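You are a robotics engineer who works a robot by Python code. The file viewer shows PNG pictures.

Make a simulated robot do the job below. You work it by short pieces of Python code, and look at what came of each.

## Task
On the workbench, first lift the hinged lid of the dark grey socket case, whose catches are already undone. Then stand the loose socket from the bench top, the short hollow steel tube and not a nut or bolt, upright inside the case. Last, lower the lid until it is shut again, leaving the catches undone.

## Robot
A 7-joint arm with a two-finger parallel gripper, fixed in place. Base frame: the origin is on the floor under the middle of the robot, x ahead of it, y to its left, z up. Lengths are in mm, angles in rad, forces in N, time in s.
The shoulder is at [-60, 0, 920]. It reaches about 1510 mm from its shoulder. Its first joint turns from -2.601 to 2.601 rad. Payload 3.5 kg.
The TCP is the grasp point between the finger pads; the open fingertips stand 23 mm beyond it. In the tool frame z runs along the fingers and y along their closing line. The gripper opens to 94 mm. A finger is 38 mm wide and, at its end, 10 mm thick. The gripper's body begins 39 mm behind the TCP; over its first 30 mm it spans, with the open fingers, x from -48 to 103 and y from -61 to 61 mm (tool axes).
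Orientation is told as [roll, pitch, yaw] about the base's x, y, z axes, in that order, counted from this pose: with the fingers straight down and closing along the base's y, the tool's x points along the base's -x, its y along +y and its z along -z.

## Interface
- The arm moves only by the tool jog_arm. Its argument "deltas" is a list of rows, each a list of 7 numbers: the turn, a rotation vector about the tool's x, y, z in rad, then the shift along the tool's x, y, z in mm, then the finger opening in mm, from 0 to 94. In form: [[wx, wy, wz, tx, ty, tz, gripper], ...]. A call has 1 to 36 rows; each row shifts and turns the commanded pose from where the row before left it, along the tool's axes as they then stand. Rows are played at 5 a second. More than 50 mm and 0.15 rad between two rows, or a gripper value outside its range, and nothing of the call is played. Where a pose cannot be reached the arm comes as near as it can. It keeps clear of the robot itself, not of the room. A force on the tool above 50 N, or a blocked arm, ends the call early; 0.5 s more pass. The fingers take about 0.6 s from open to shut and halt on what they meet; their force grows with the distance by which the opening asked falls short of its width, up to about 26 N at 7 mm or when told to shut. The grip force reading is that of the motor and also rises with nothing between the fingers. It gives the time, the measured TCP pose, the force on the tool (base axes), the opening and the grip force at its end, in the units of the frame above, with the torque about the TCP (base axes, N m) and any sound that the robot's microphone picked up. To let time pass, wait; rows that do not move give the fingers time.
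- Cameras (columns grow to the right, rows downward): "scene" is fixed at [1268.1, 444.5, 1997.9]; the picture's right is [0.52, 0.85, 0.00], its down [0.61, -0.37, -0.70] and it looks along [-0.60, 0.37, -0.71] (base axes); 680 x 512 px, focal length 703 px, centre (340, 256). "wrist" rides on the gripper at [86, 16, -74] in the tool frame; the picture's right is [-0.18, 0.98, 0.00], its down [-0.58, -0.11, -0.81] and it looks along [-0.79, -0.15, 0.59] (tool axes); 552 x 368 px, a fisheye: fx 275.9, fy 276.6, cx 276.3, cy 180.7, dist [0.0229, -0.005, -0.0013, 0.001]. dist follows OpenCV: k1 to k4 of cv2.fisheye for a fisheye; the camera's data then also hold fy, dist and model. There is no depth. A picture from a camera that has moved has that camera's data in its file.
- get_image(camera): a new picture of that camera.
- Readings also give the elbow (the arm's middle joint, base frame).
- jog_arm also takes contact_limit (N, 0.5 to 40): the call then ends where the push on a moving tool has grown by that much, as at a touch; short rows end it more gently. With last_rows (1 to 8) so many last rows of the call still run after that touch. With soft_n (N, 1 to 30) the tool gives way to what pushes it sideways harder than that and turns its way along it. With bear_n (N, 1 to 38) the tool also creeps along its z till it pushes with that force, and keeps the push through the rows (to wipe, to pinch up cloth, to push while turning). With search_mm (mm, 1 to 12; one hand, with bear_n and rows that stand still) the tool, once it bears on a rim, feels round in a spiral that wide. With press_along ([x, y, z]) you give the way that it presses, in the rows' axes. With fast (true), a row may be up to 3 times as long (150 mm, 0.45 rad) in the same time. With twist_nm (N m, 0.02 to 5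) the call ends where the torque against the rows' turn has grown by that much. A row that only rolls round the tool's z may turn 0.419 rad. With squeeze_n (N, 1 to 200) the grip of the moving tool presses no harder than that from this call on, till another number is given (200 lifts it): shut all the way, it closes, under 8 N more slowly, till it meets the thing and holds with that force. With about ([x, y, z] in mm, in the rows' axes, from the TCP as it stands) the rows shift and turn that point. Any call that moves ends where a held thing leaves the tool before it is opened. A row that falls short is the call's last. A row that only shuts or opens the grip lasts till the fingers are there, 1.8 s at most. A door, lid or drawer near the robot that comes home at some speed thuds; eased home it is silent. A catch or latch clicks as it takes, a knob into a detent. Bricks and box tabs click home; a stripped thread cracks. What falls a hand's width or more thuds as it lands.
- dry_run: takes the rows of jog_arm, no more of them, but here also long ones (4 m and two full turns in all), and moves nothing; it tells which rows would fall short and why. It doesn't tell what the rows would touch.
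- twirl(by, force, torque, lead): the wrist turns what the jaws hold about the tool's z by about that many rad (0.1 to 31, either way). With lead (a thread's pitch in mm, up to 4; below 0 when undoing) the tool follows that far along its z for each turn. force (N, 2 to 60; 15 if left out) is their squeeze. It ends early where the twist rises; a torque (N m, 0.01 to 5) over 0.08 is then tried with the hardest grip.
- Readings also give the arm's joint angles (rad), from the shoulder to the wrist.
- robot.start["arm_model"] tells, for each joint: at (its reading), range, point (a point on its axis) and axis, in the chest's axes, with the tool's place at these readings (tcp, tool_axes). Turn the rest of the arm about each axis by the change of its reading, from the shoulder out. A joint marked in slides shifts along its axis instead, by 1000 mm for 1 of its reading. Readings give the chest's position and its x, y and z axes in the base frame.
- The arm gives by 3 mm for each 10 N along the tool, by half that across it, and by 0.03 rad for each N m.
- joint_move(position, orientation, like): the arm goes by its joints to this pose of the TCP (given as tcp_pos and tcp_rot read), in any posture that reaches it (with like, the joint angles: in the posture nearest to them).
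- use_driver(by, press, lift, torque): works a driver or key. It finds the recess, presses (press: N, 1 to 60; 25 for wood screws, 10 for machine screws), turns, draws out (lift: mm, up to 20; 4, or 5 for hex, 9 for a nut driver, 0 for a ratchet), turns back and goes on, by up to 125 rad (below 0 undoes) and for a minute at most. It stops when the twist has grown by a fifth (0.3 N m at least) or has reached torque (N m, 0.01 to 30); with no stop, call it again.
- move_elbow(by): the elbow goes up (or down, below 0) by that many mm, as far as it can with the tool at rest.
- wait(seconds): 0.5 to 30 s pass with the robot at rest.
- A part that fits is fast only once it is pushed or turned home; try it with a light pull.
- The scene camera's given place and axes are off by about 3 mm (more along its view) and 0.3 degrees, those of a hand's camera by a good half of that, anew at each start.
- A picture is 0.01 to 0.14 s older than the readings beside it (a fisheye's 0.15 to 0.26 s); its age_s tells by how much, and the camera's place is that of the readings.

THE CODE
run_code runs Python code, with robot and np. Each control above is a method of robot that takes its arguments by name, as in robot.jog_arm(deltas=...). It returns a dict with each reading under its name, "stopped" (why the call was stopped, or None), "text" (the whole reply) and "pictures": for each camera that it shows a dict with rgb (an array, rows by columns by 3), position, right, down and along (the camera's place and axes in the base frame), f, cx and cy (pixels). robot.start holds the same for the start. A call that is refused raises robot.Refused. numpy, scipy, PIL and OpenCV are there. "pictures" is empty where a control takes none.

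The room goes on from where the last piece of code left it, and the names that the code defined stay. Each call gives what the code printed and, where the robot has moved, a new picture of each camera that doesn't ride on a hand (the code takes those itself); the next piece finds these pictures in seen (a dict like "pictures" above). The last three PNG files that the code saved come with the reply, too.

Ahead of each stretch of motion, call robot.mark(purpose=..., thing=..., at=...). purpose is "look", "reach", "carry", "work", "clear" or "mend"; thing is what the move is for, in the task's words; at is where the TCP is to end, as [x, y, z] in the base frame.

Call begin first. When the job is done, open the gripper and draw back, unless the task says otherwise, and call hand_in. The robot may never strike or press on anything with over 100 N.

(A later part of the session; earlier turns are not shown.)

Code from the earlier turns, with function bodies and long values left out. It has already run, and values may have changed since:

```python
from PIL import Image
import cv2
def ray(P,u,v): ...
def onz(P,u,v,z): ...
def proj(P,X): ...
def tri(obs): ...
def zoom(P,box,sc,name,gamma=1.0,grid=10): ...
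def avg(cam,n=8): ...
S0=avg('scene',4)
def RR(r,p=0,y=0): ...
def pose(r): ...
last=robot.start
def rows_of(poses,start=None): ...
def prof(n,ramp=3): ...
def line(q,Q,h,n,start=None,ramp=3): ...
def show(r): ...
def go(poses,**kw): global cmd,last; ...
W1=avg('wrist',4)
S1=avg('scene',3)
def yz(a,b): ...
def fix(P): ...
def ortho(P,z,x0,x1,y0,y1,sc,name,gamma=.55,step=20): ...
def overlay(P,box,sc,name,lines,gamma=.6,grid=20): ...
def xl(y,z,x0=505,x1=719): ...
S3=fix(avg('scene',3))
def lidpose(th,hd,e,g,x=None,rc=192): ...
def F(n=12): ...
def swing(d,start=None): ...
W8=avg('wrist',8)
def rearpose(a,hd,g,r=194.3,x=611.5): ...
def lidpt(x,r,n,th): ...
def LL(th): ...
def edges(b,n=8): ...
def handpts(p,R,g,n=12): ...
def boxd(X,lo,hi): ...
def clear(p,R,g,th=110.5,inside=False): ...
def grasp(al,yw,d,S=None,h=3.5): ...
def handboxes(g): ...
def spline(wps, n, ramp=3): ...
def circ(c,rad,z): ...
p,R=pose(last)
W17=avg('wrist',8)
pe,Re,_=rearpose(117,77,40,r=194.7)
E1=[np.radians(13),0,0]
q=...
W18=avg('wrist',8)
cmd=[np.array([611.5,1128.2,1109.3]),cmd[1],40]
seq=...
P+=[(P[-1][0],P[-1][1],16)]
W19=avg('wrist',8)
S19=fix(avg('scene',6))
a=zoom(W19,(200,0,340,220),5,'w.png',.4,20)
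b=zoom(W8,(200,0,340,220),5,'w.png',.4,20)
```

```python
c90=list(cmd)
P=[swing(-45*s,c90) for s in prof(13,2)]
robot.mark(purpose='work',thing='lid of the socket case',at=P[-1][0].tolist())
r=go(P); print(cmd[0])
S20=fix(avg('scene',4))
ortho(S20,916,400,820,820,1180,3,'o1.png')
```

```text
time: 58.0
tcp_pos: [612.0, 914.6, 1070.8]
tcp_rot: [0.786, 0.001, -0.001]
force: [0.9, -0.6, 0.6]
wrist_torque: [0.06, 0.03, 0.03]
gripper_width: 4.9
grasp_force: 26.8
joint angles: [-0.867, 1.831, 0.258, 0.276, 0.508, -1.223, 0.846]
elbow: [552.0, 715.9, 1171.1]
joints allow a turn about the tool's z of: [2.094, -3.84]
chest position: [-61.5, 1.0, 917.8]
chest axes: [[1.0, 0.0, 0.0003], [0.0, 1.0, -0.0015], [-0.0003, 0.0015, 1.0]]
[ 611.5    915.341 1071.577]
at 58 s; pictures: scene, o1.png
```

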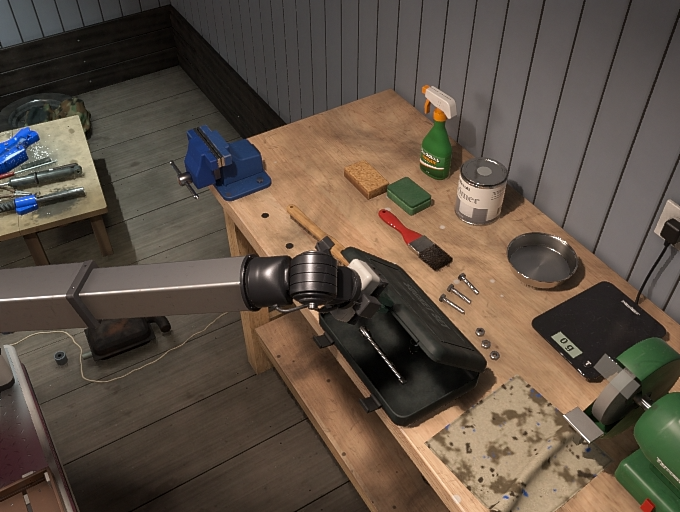

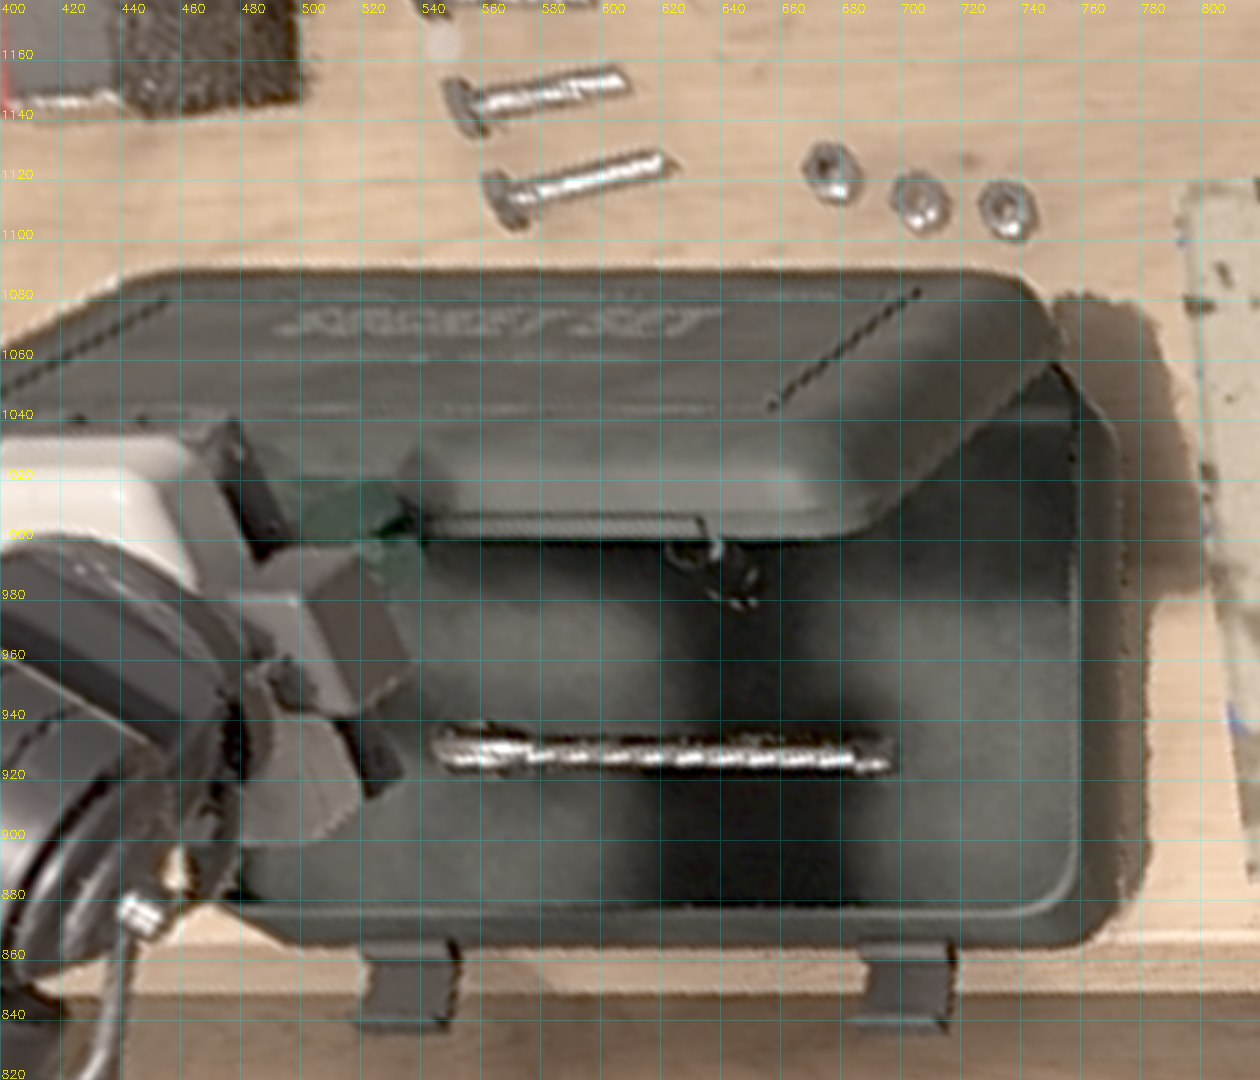

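```python
P=[swing(-45-35*s,c90) for s in prof(10,2)]
robot.mark(purpose='work',thing='lid of the socket case',at=P[-1][0].tolist())
r=go(P); print(cmd[0])
W21=avg('wrist',12);S21=fix(avg('scene',6))
SP=np.array([626,1000.]);SL=[(circ(SP,8.7,884.5),(255,0,0)),(circ(SP,8.5,910.5),(255,255,0))]
overlay(W21,(100,0,400,230),4,'w.png',SL,.4)
print(proj(W21,[626,1000,910]))
zoom(S21,(260,250,500,440),5,'s.png',0.5,20);
```

```text
time: 60.5
tcp_pos: [610.4, 853.0, 955.6]
tcp_rot: [1.398, 0.001, -0.005]
force: [0.4, 0.0, 0.0]
wrist_torque: [-0.01, -0.13, -0.1]
gripper_width: 4.6
grasp_force: 25.9
joint angles: [-0.794, 1.641, 0.201, 0.218, 1.262, -0.806, 0.269]
elbow: [541.8, 608.5, 981.1]
joints allow a turn about the tool's z of: [2.618, -3.142]
chest position: [-61.5, 0.9, 917.8]
chest axes: [[1.0, 0.0, 0.0003], [0.0, 1.0, -0.0015], [-0.0003, 0.0015, 1.0]]
[611.5   852.688 957.133]
[254.898  41.058]
at 60 s; pictures: scene, w.png, s.png
```

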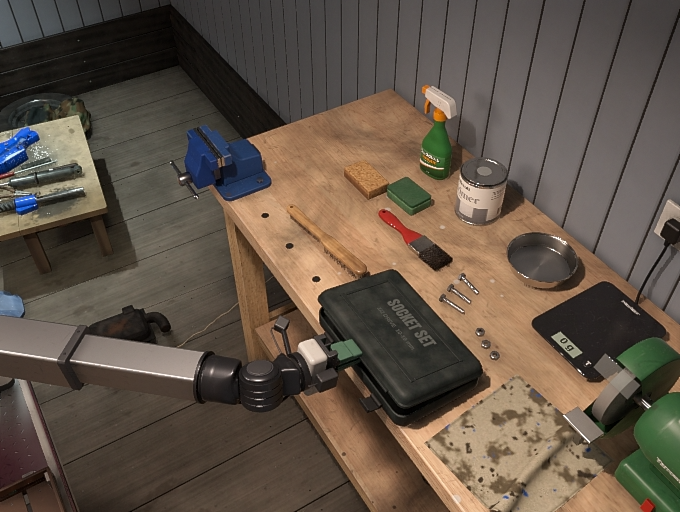

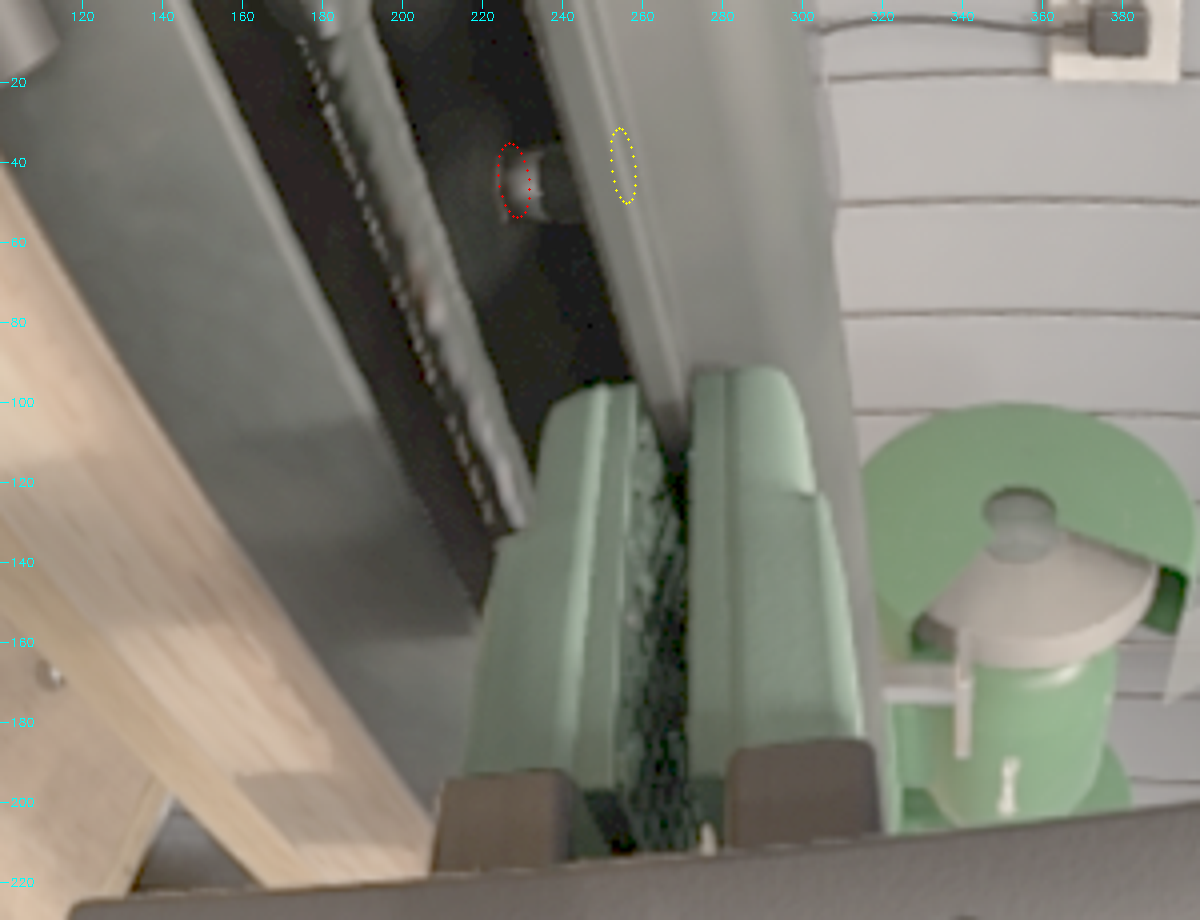

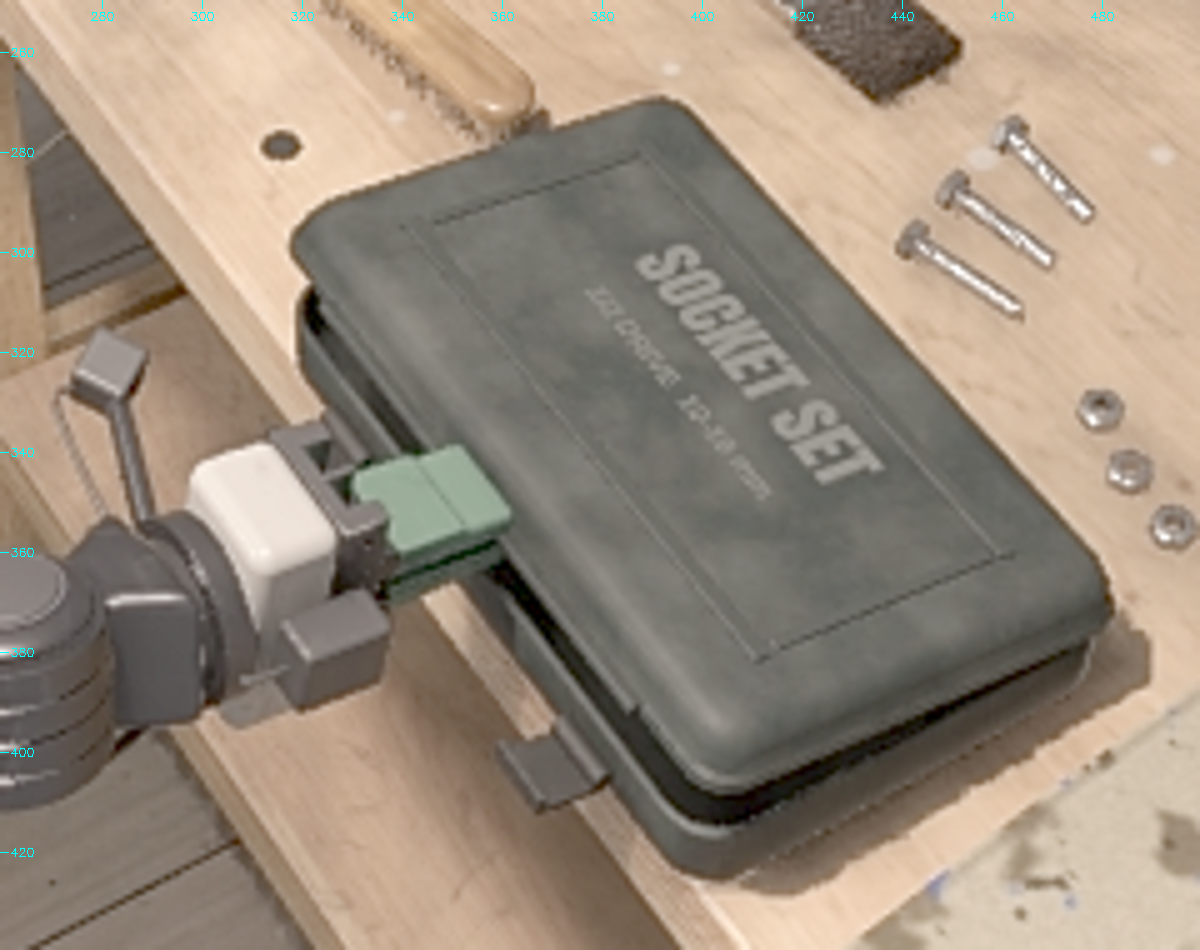

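```python
P=[swing(-a,c90) for a in (81.3,82.6,83.9,85.2,86.4,87.4,88.2,88.9,89.5,90,90.4)]
robot.mark(purpose='work',thing='lid of the socket case',at=P[-2][0].tolist())
r=go(P,contact_limit=4); print(cmd[0])
W22=avg('wrist',12);S22=fix(avg('scene',6))
zoom(W22,(100,0,400,230),4,'w.png',.4,20)
zoom(S22,(260,250,500,440),5,'s.png',0.6,20);
a=cv2.cvtColor(S3['rgb'][290:370,370:450],cv2.COLOR_RGB2GRAY).astype(np.float32);b=cv2.cvtColor(S22['rgb'][290:370,370:450],cv2.COLOR_RGB2GRAY).astype(np.float32)
print(cv2.findTransformECC(a,b,np.eye(2,3,dtype=np.float32),cv2.MOTION_TRANSLATION))
```

```text
time: 63.3
tcp_pos: [610.5, 849.0, 922.0]
tcp_rot: [1.571, -0.001, -0.006]
force: [-0.5, 1.4, 0.3]
wrist_torque: [0.06, -0.01, -0.01]
gripper_width: 4.8
grasp_force: 25.6
joint angles: [-0.789, 1.573, 0.197, 0.215, 1.571, -0.775, 0.002]
elbow: [538.1, 603.9, 920.6]
joints allow a turn about the tool's z of: [2.967, -2.967]
chest position: [-61.5, 0.9, 917.8]
chest axes: [[1.0, 0.0, 0.0003], [0.0, 1.0, -0.0014], [-0.0003, 0.0014, 1.0]]
stopped in row 11: the force on the tool changed by as much as was asked; the commanded pose now lies on the row's line, as far along as the tool got
[610.5 849.  922. ]
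(0.98850811009757, array([[ 1.   ,  0.   ,  0.563],
       [ 0.   ,  1.   , -0.744]], dtype=float32))
at 63 s; pictures: scene, w.png, s.png
```

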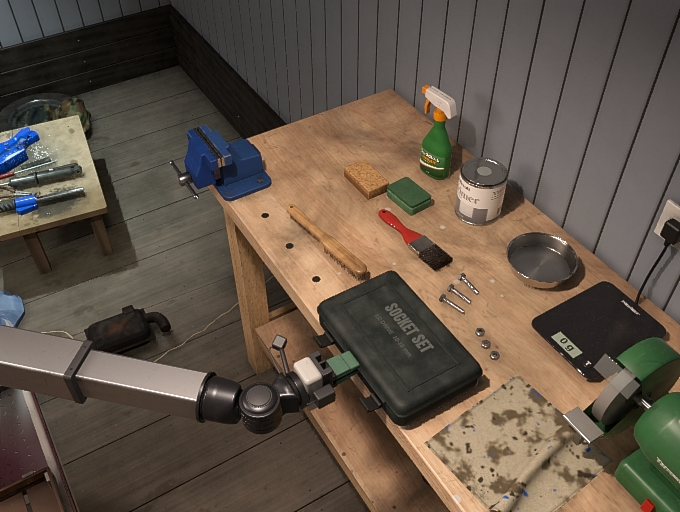

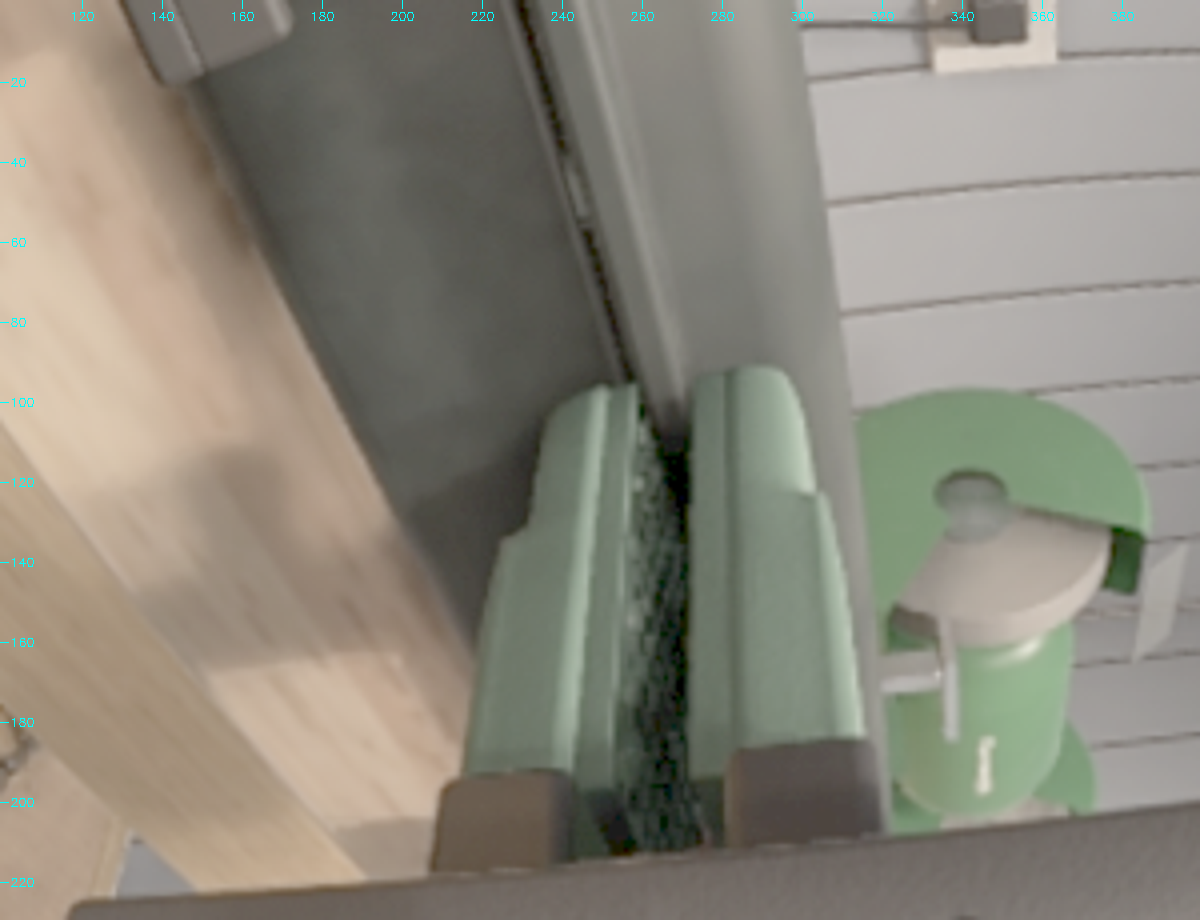

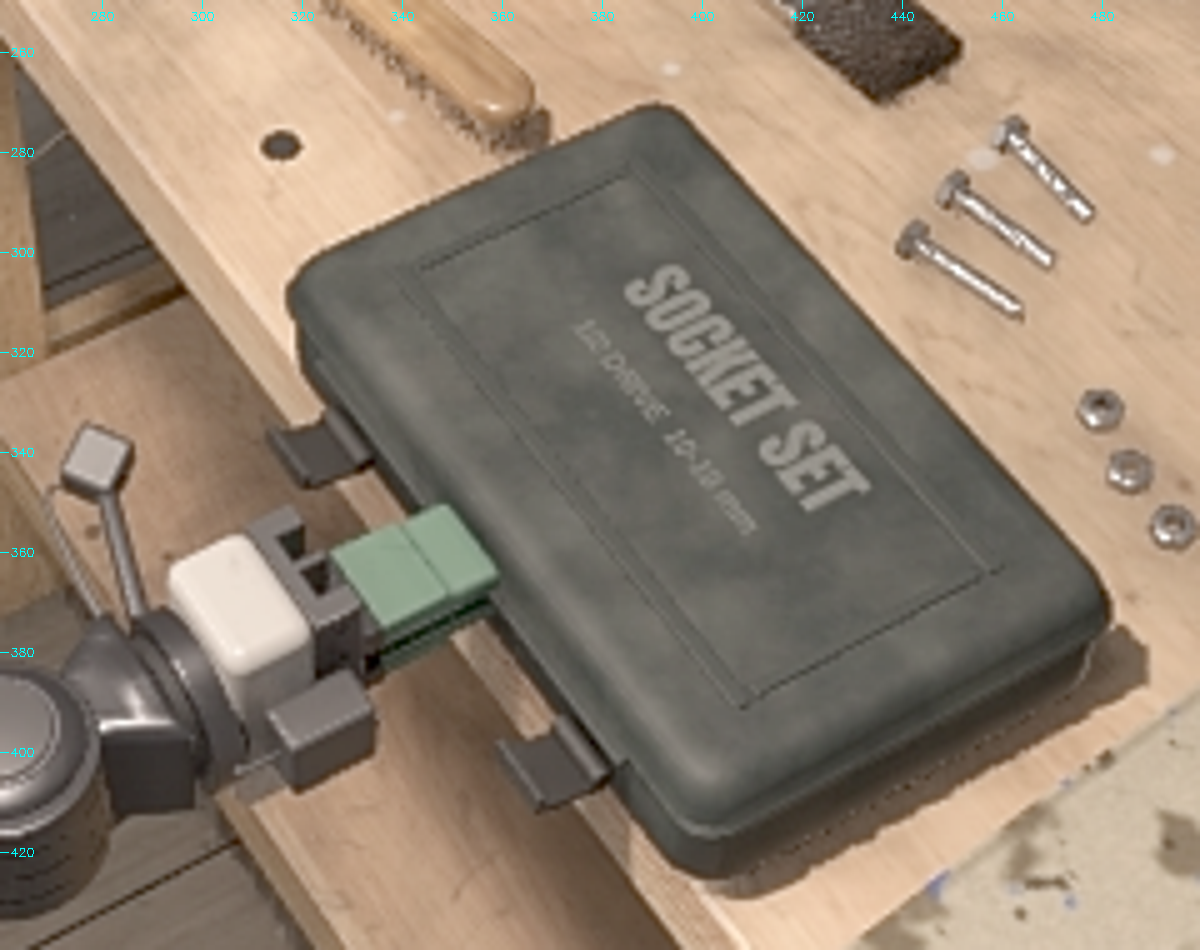

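```python
p,R,_=cmd
q=np.array([612,765,936.])
robot.mark(purpose='clear',thing='lid of the socket case',at=q.tolist())
p2=p+[0,-14,0]
r=go([(p,R,14),(p,R,20),(p+[0,-4,0],R,20),(p2,R,20)]+line(q,R,80,5,start=(p2,R,20),ramp=1))
W23=avg('wrist',12);S23=fix(avg('scene',6))
a=zoom(W23,(150,0,330,200),4,'w.png',.5,20);b=zoom(W1,(150,0,330,200),4,'w.png',.5,20)
Image.fromarray(np.hstack([a,b])).save('w.png')
a=zoom(S23,(300,240,510,440),4,'s.png',0.6,20);b=zoom(S0,(300,240,510,440),4,'s.png',0.6,20)
Image.fromarray(np.hstack([a,b])).save('s.png')
for nm,(y0,y1,x0,x1) in dict(text=(290,370,370,450),front=(380,405,392,425),rear=(265,290,375,402),catch=(396,416,354,378)).items():
    a=cv2.cvtColor(S1['rgb'][y0:y1,x0:x1],cv2.COLOR_RGB2GRAY).astype(np.float32);b=cv2.cvtColor(S23['rgb'][y0:y1,x0:x1],cv2.COLOR_RGB2GRAY).astype(np.float32)
    print(nm,cv2.findTransformECC(a,b,np.eye(2,3,dtype=np.float32),cv2.MOTION_TRANSLATION)[1][:,2])
Image.fromarray(np.clip(np.abs(S23['rgb'].astype(int)-S0['rgb'])*3,0,255).astype(np.uint8)).resize((1360,1024)).save('d.png')
```

```text
time: 66.1
tcp_pos: [612.0, 763.2, 935.8]
tcp_rot: [1.573, 0.003, -0.006]
force: [-0.1, -0.5, 0.1]
wrist_torque: [-0.01, 0.01, 0.02]
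gripper_width: 80.2
grasp_force: 0.0
joint angles: [-0.723, 1.588, 0.169, 0.185, 1.559, -0.843, 0.026]
elbow: [535.0, 519.1, 935.4]
joints allow a turn about the tool's z of: [2.967, -2.967]
chest position: [-61.1, 1.3, 919.2]
chest axes: [[1.0, 0.0001, 0.0003], [-0.0001, 1.0, -0.0012], [-0.0003, 0.0012, 1.0]]
text [ 1.142 -1.07 ]
front [ 1.076 -0.41 ]
rear [ 1.105 -1.069]
catch [-0.191 -1.345]
at 66 s; pictures: scene, w.png, s.png, d.png
```

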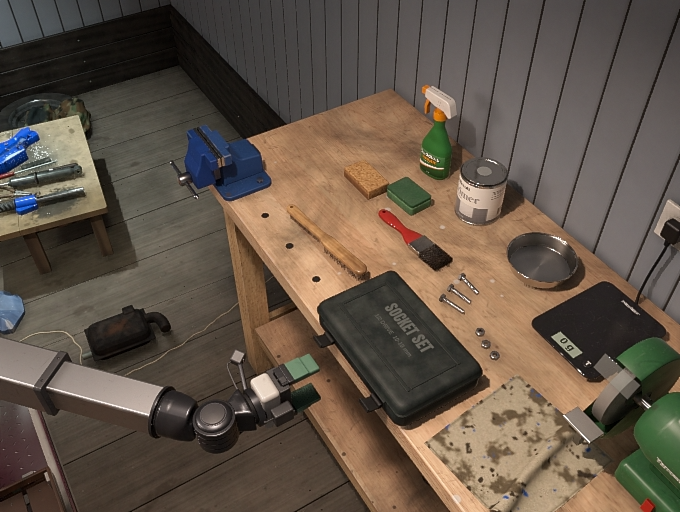

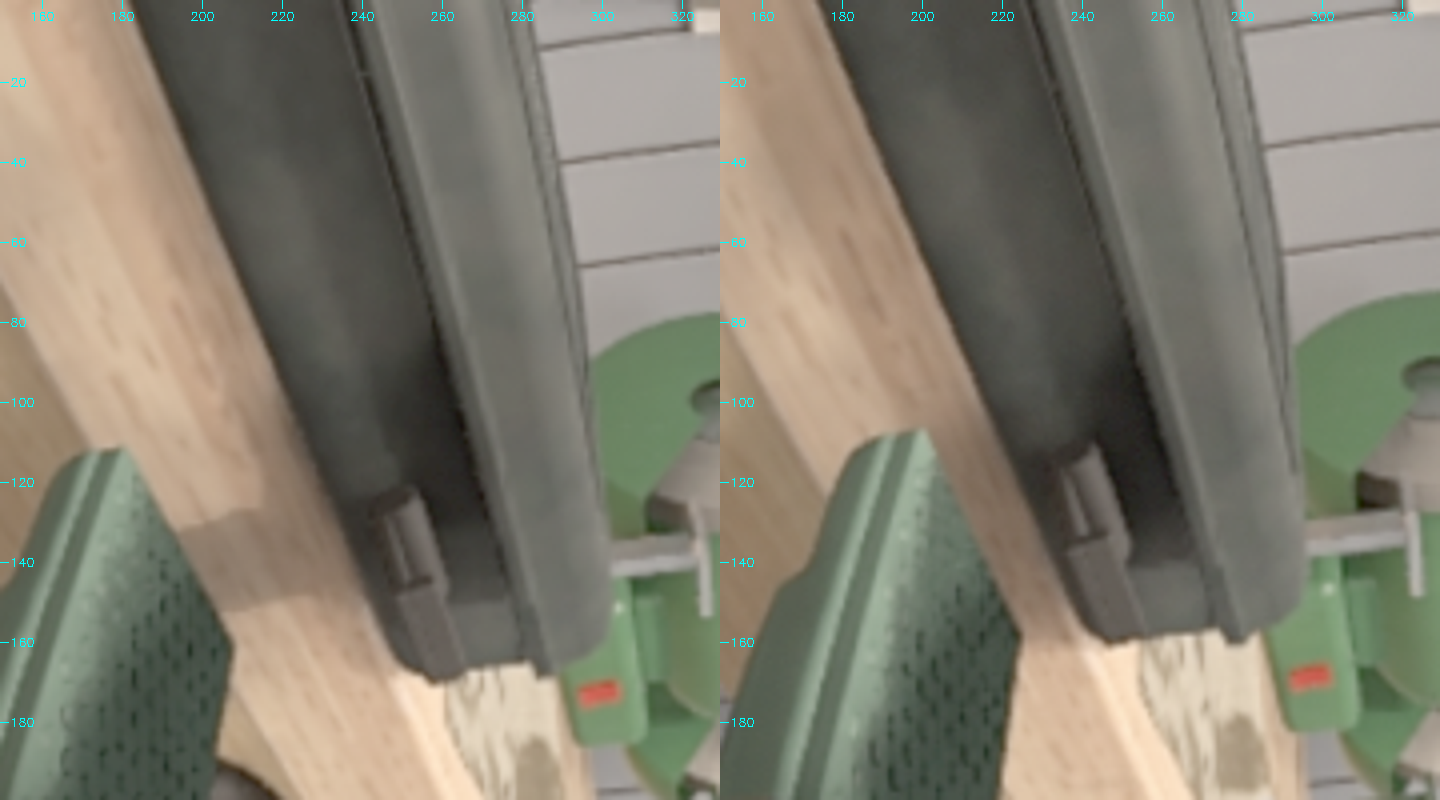

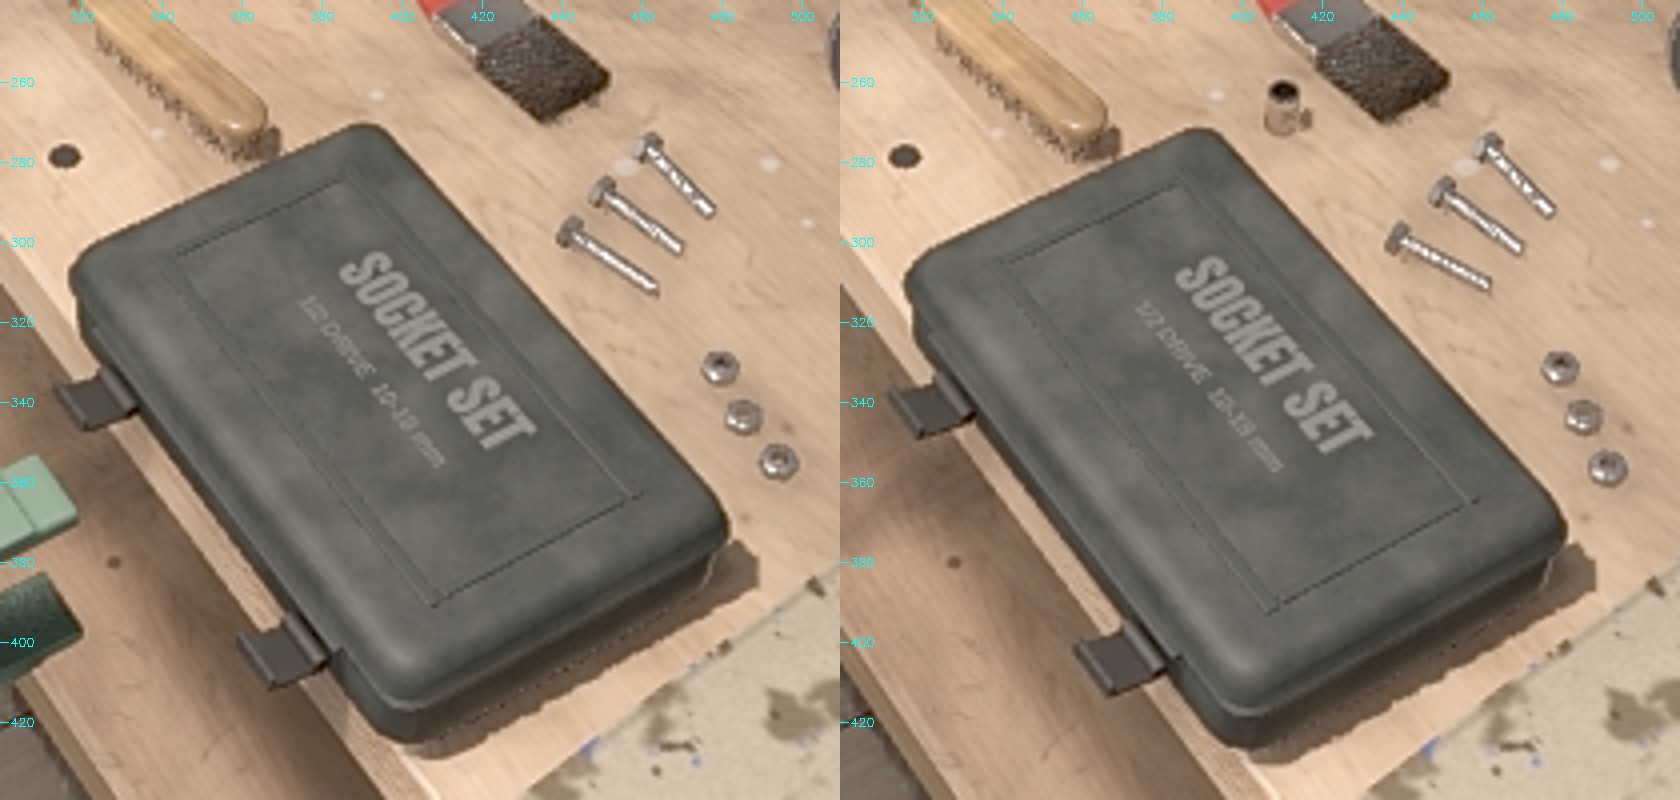

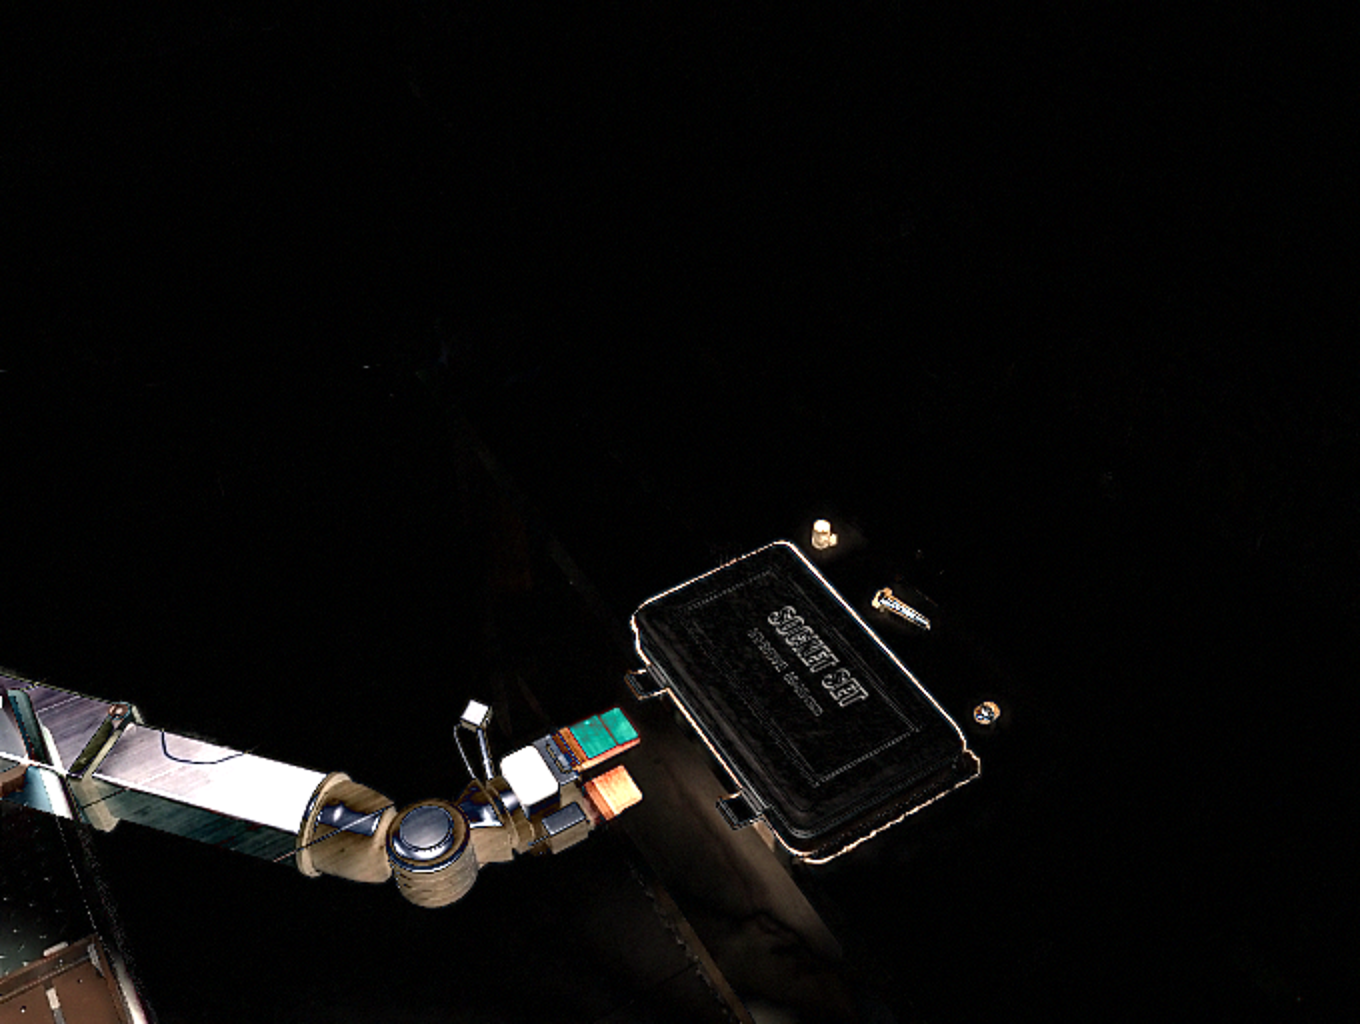

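Request:
hand_in()

```text
Handed in.
```

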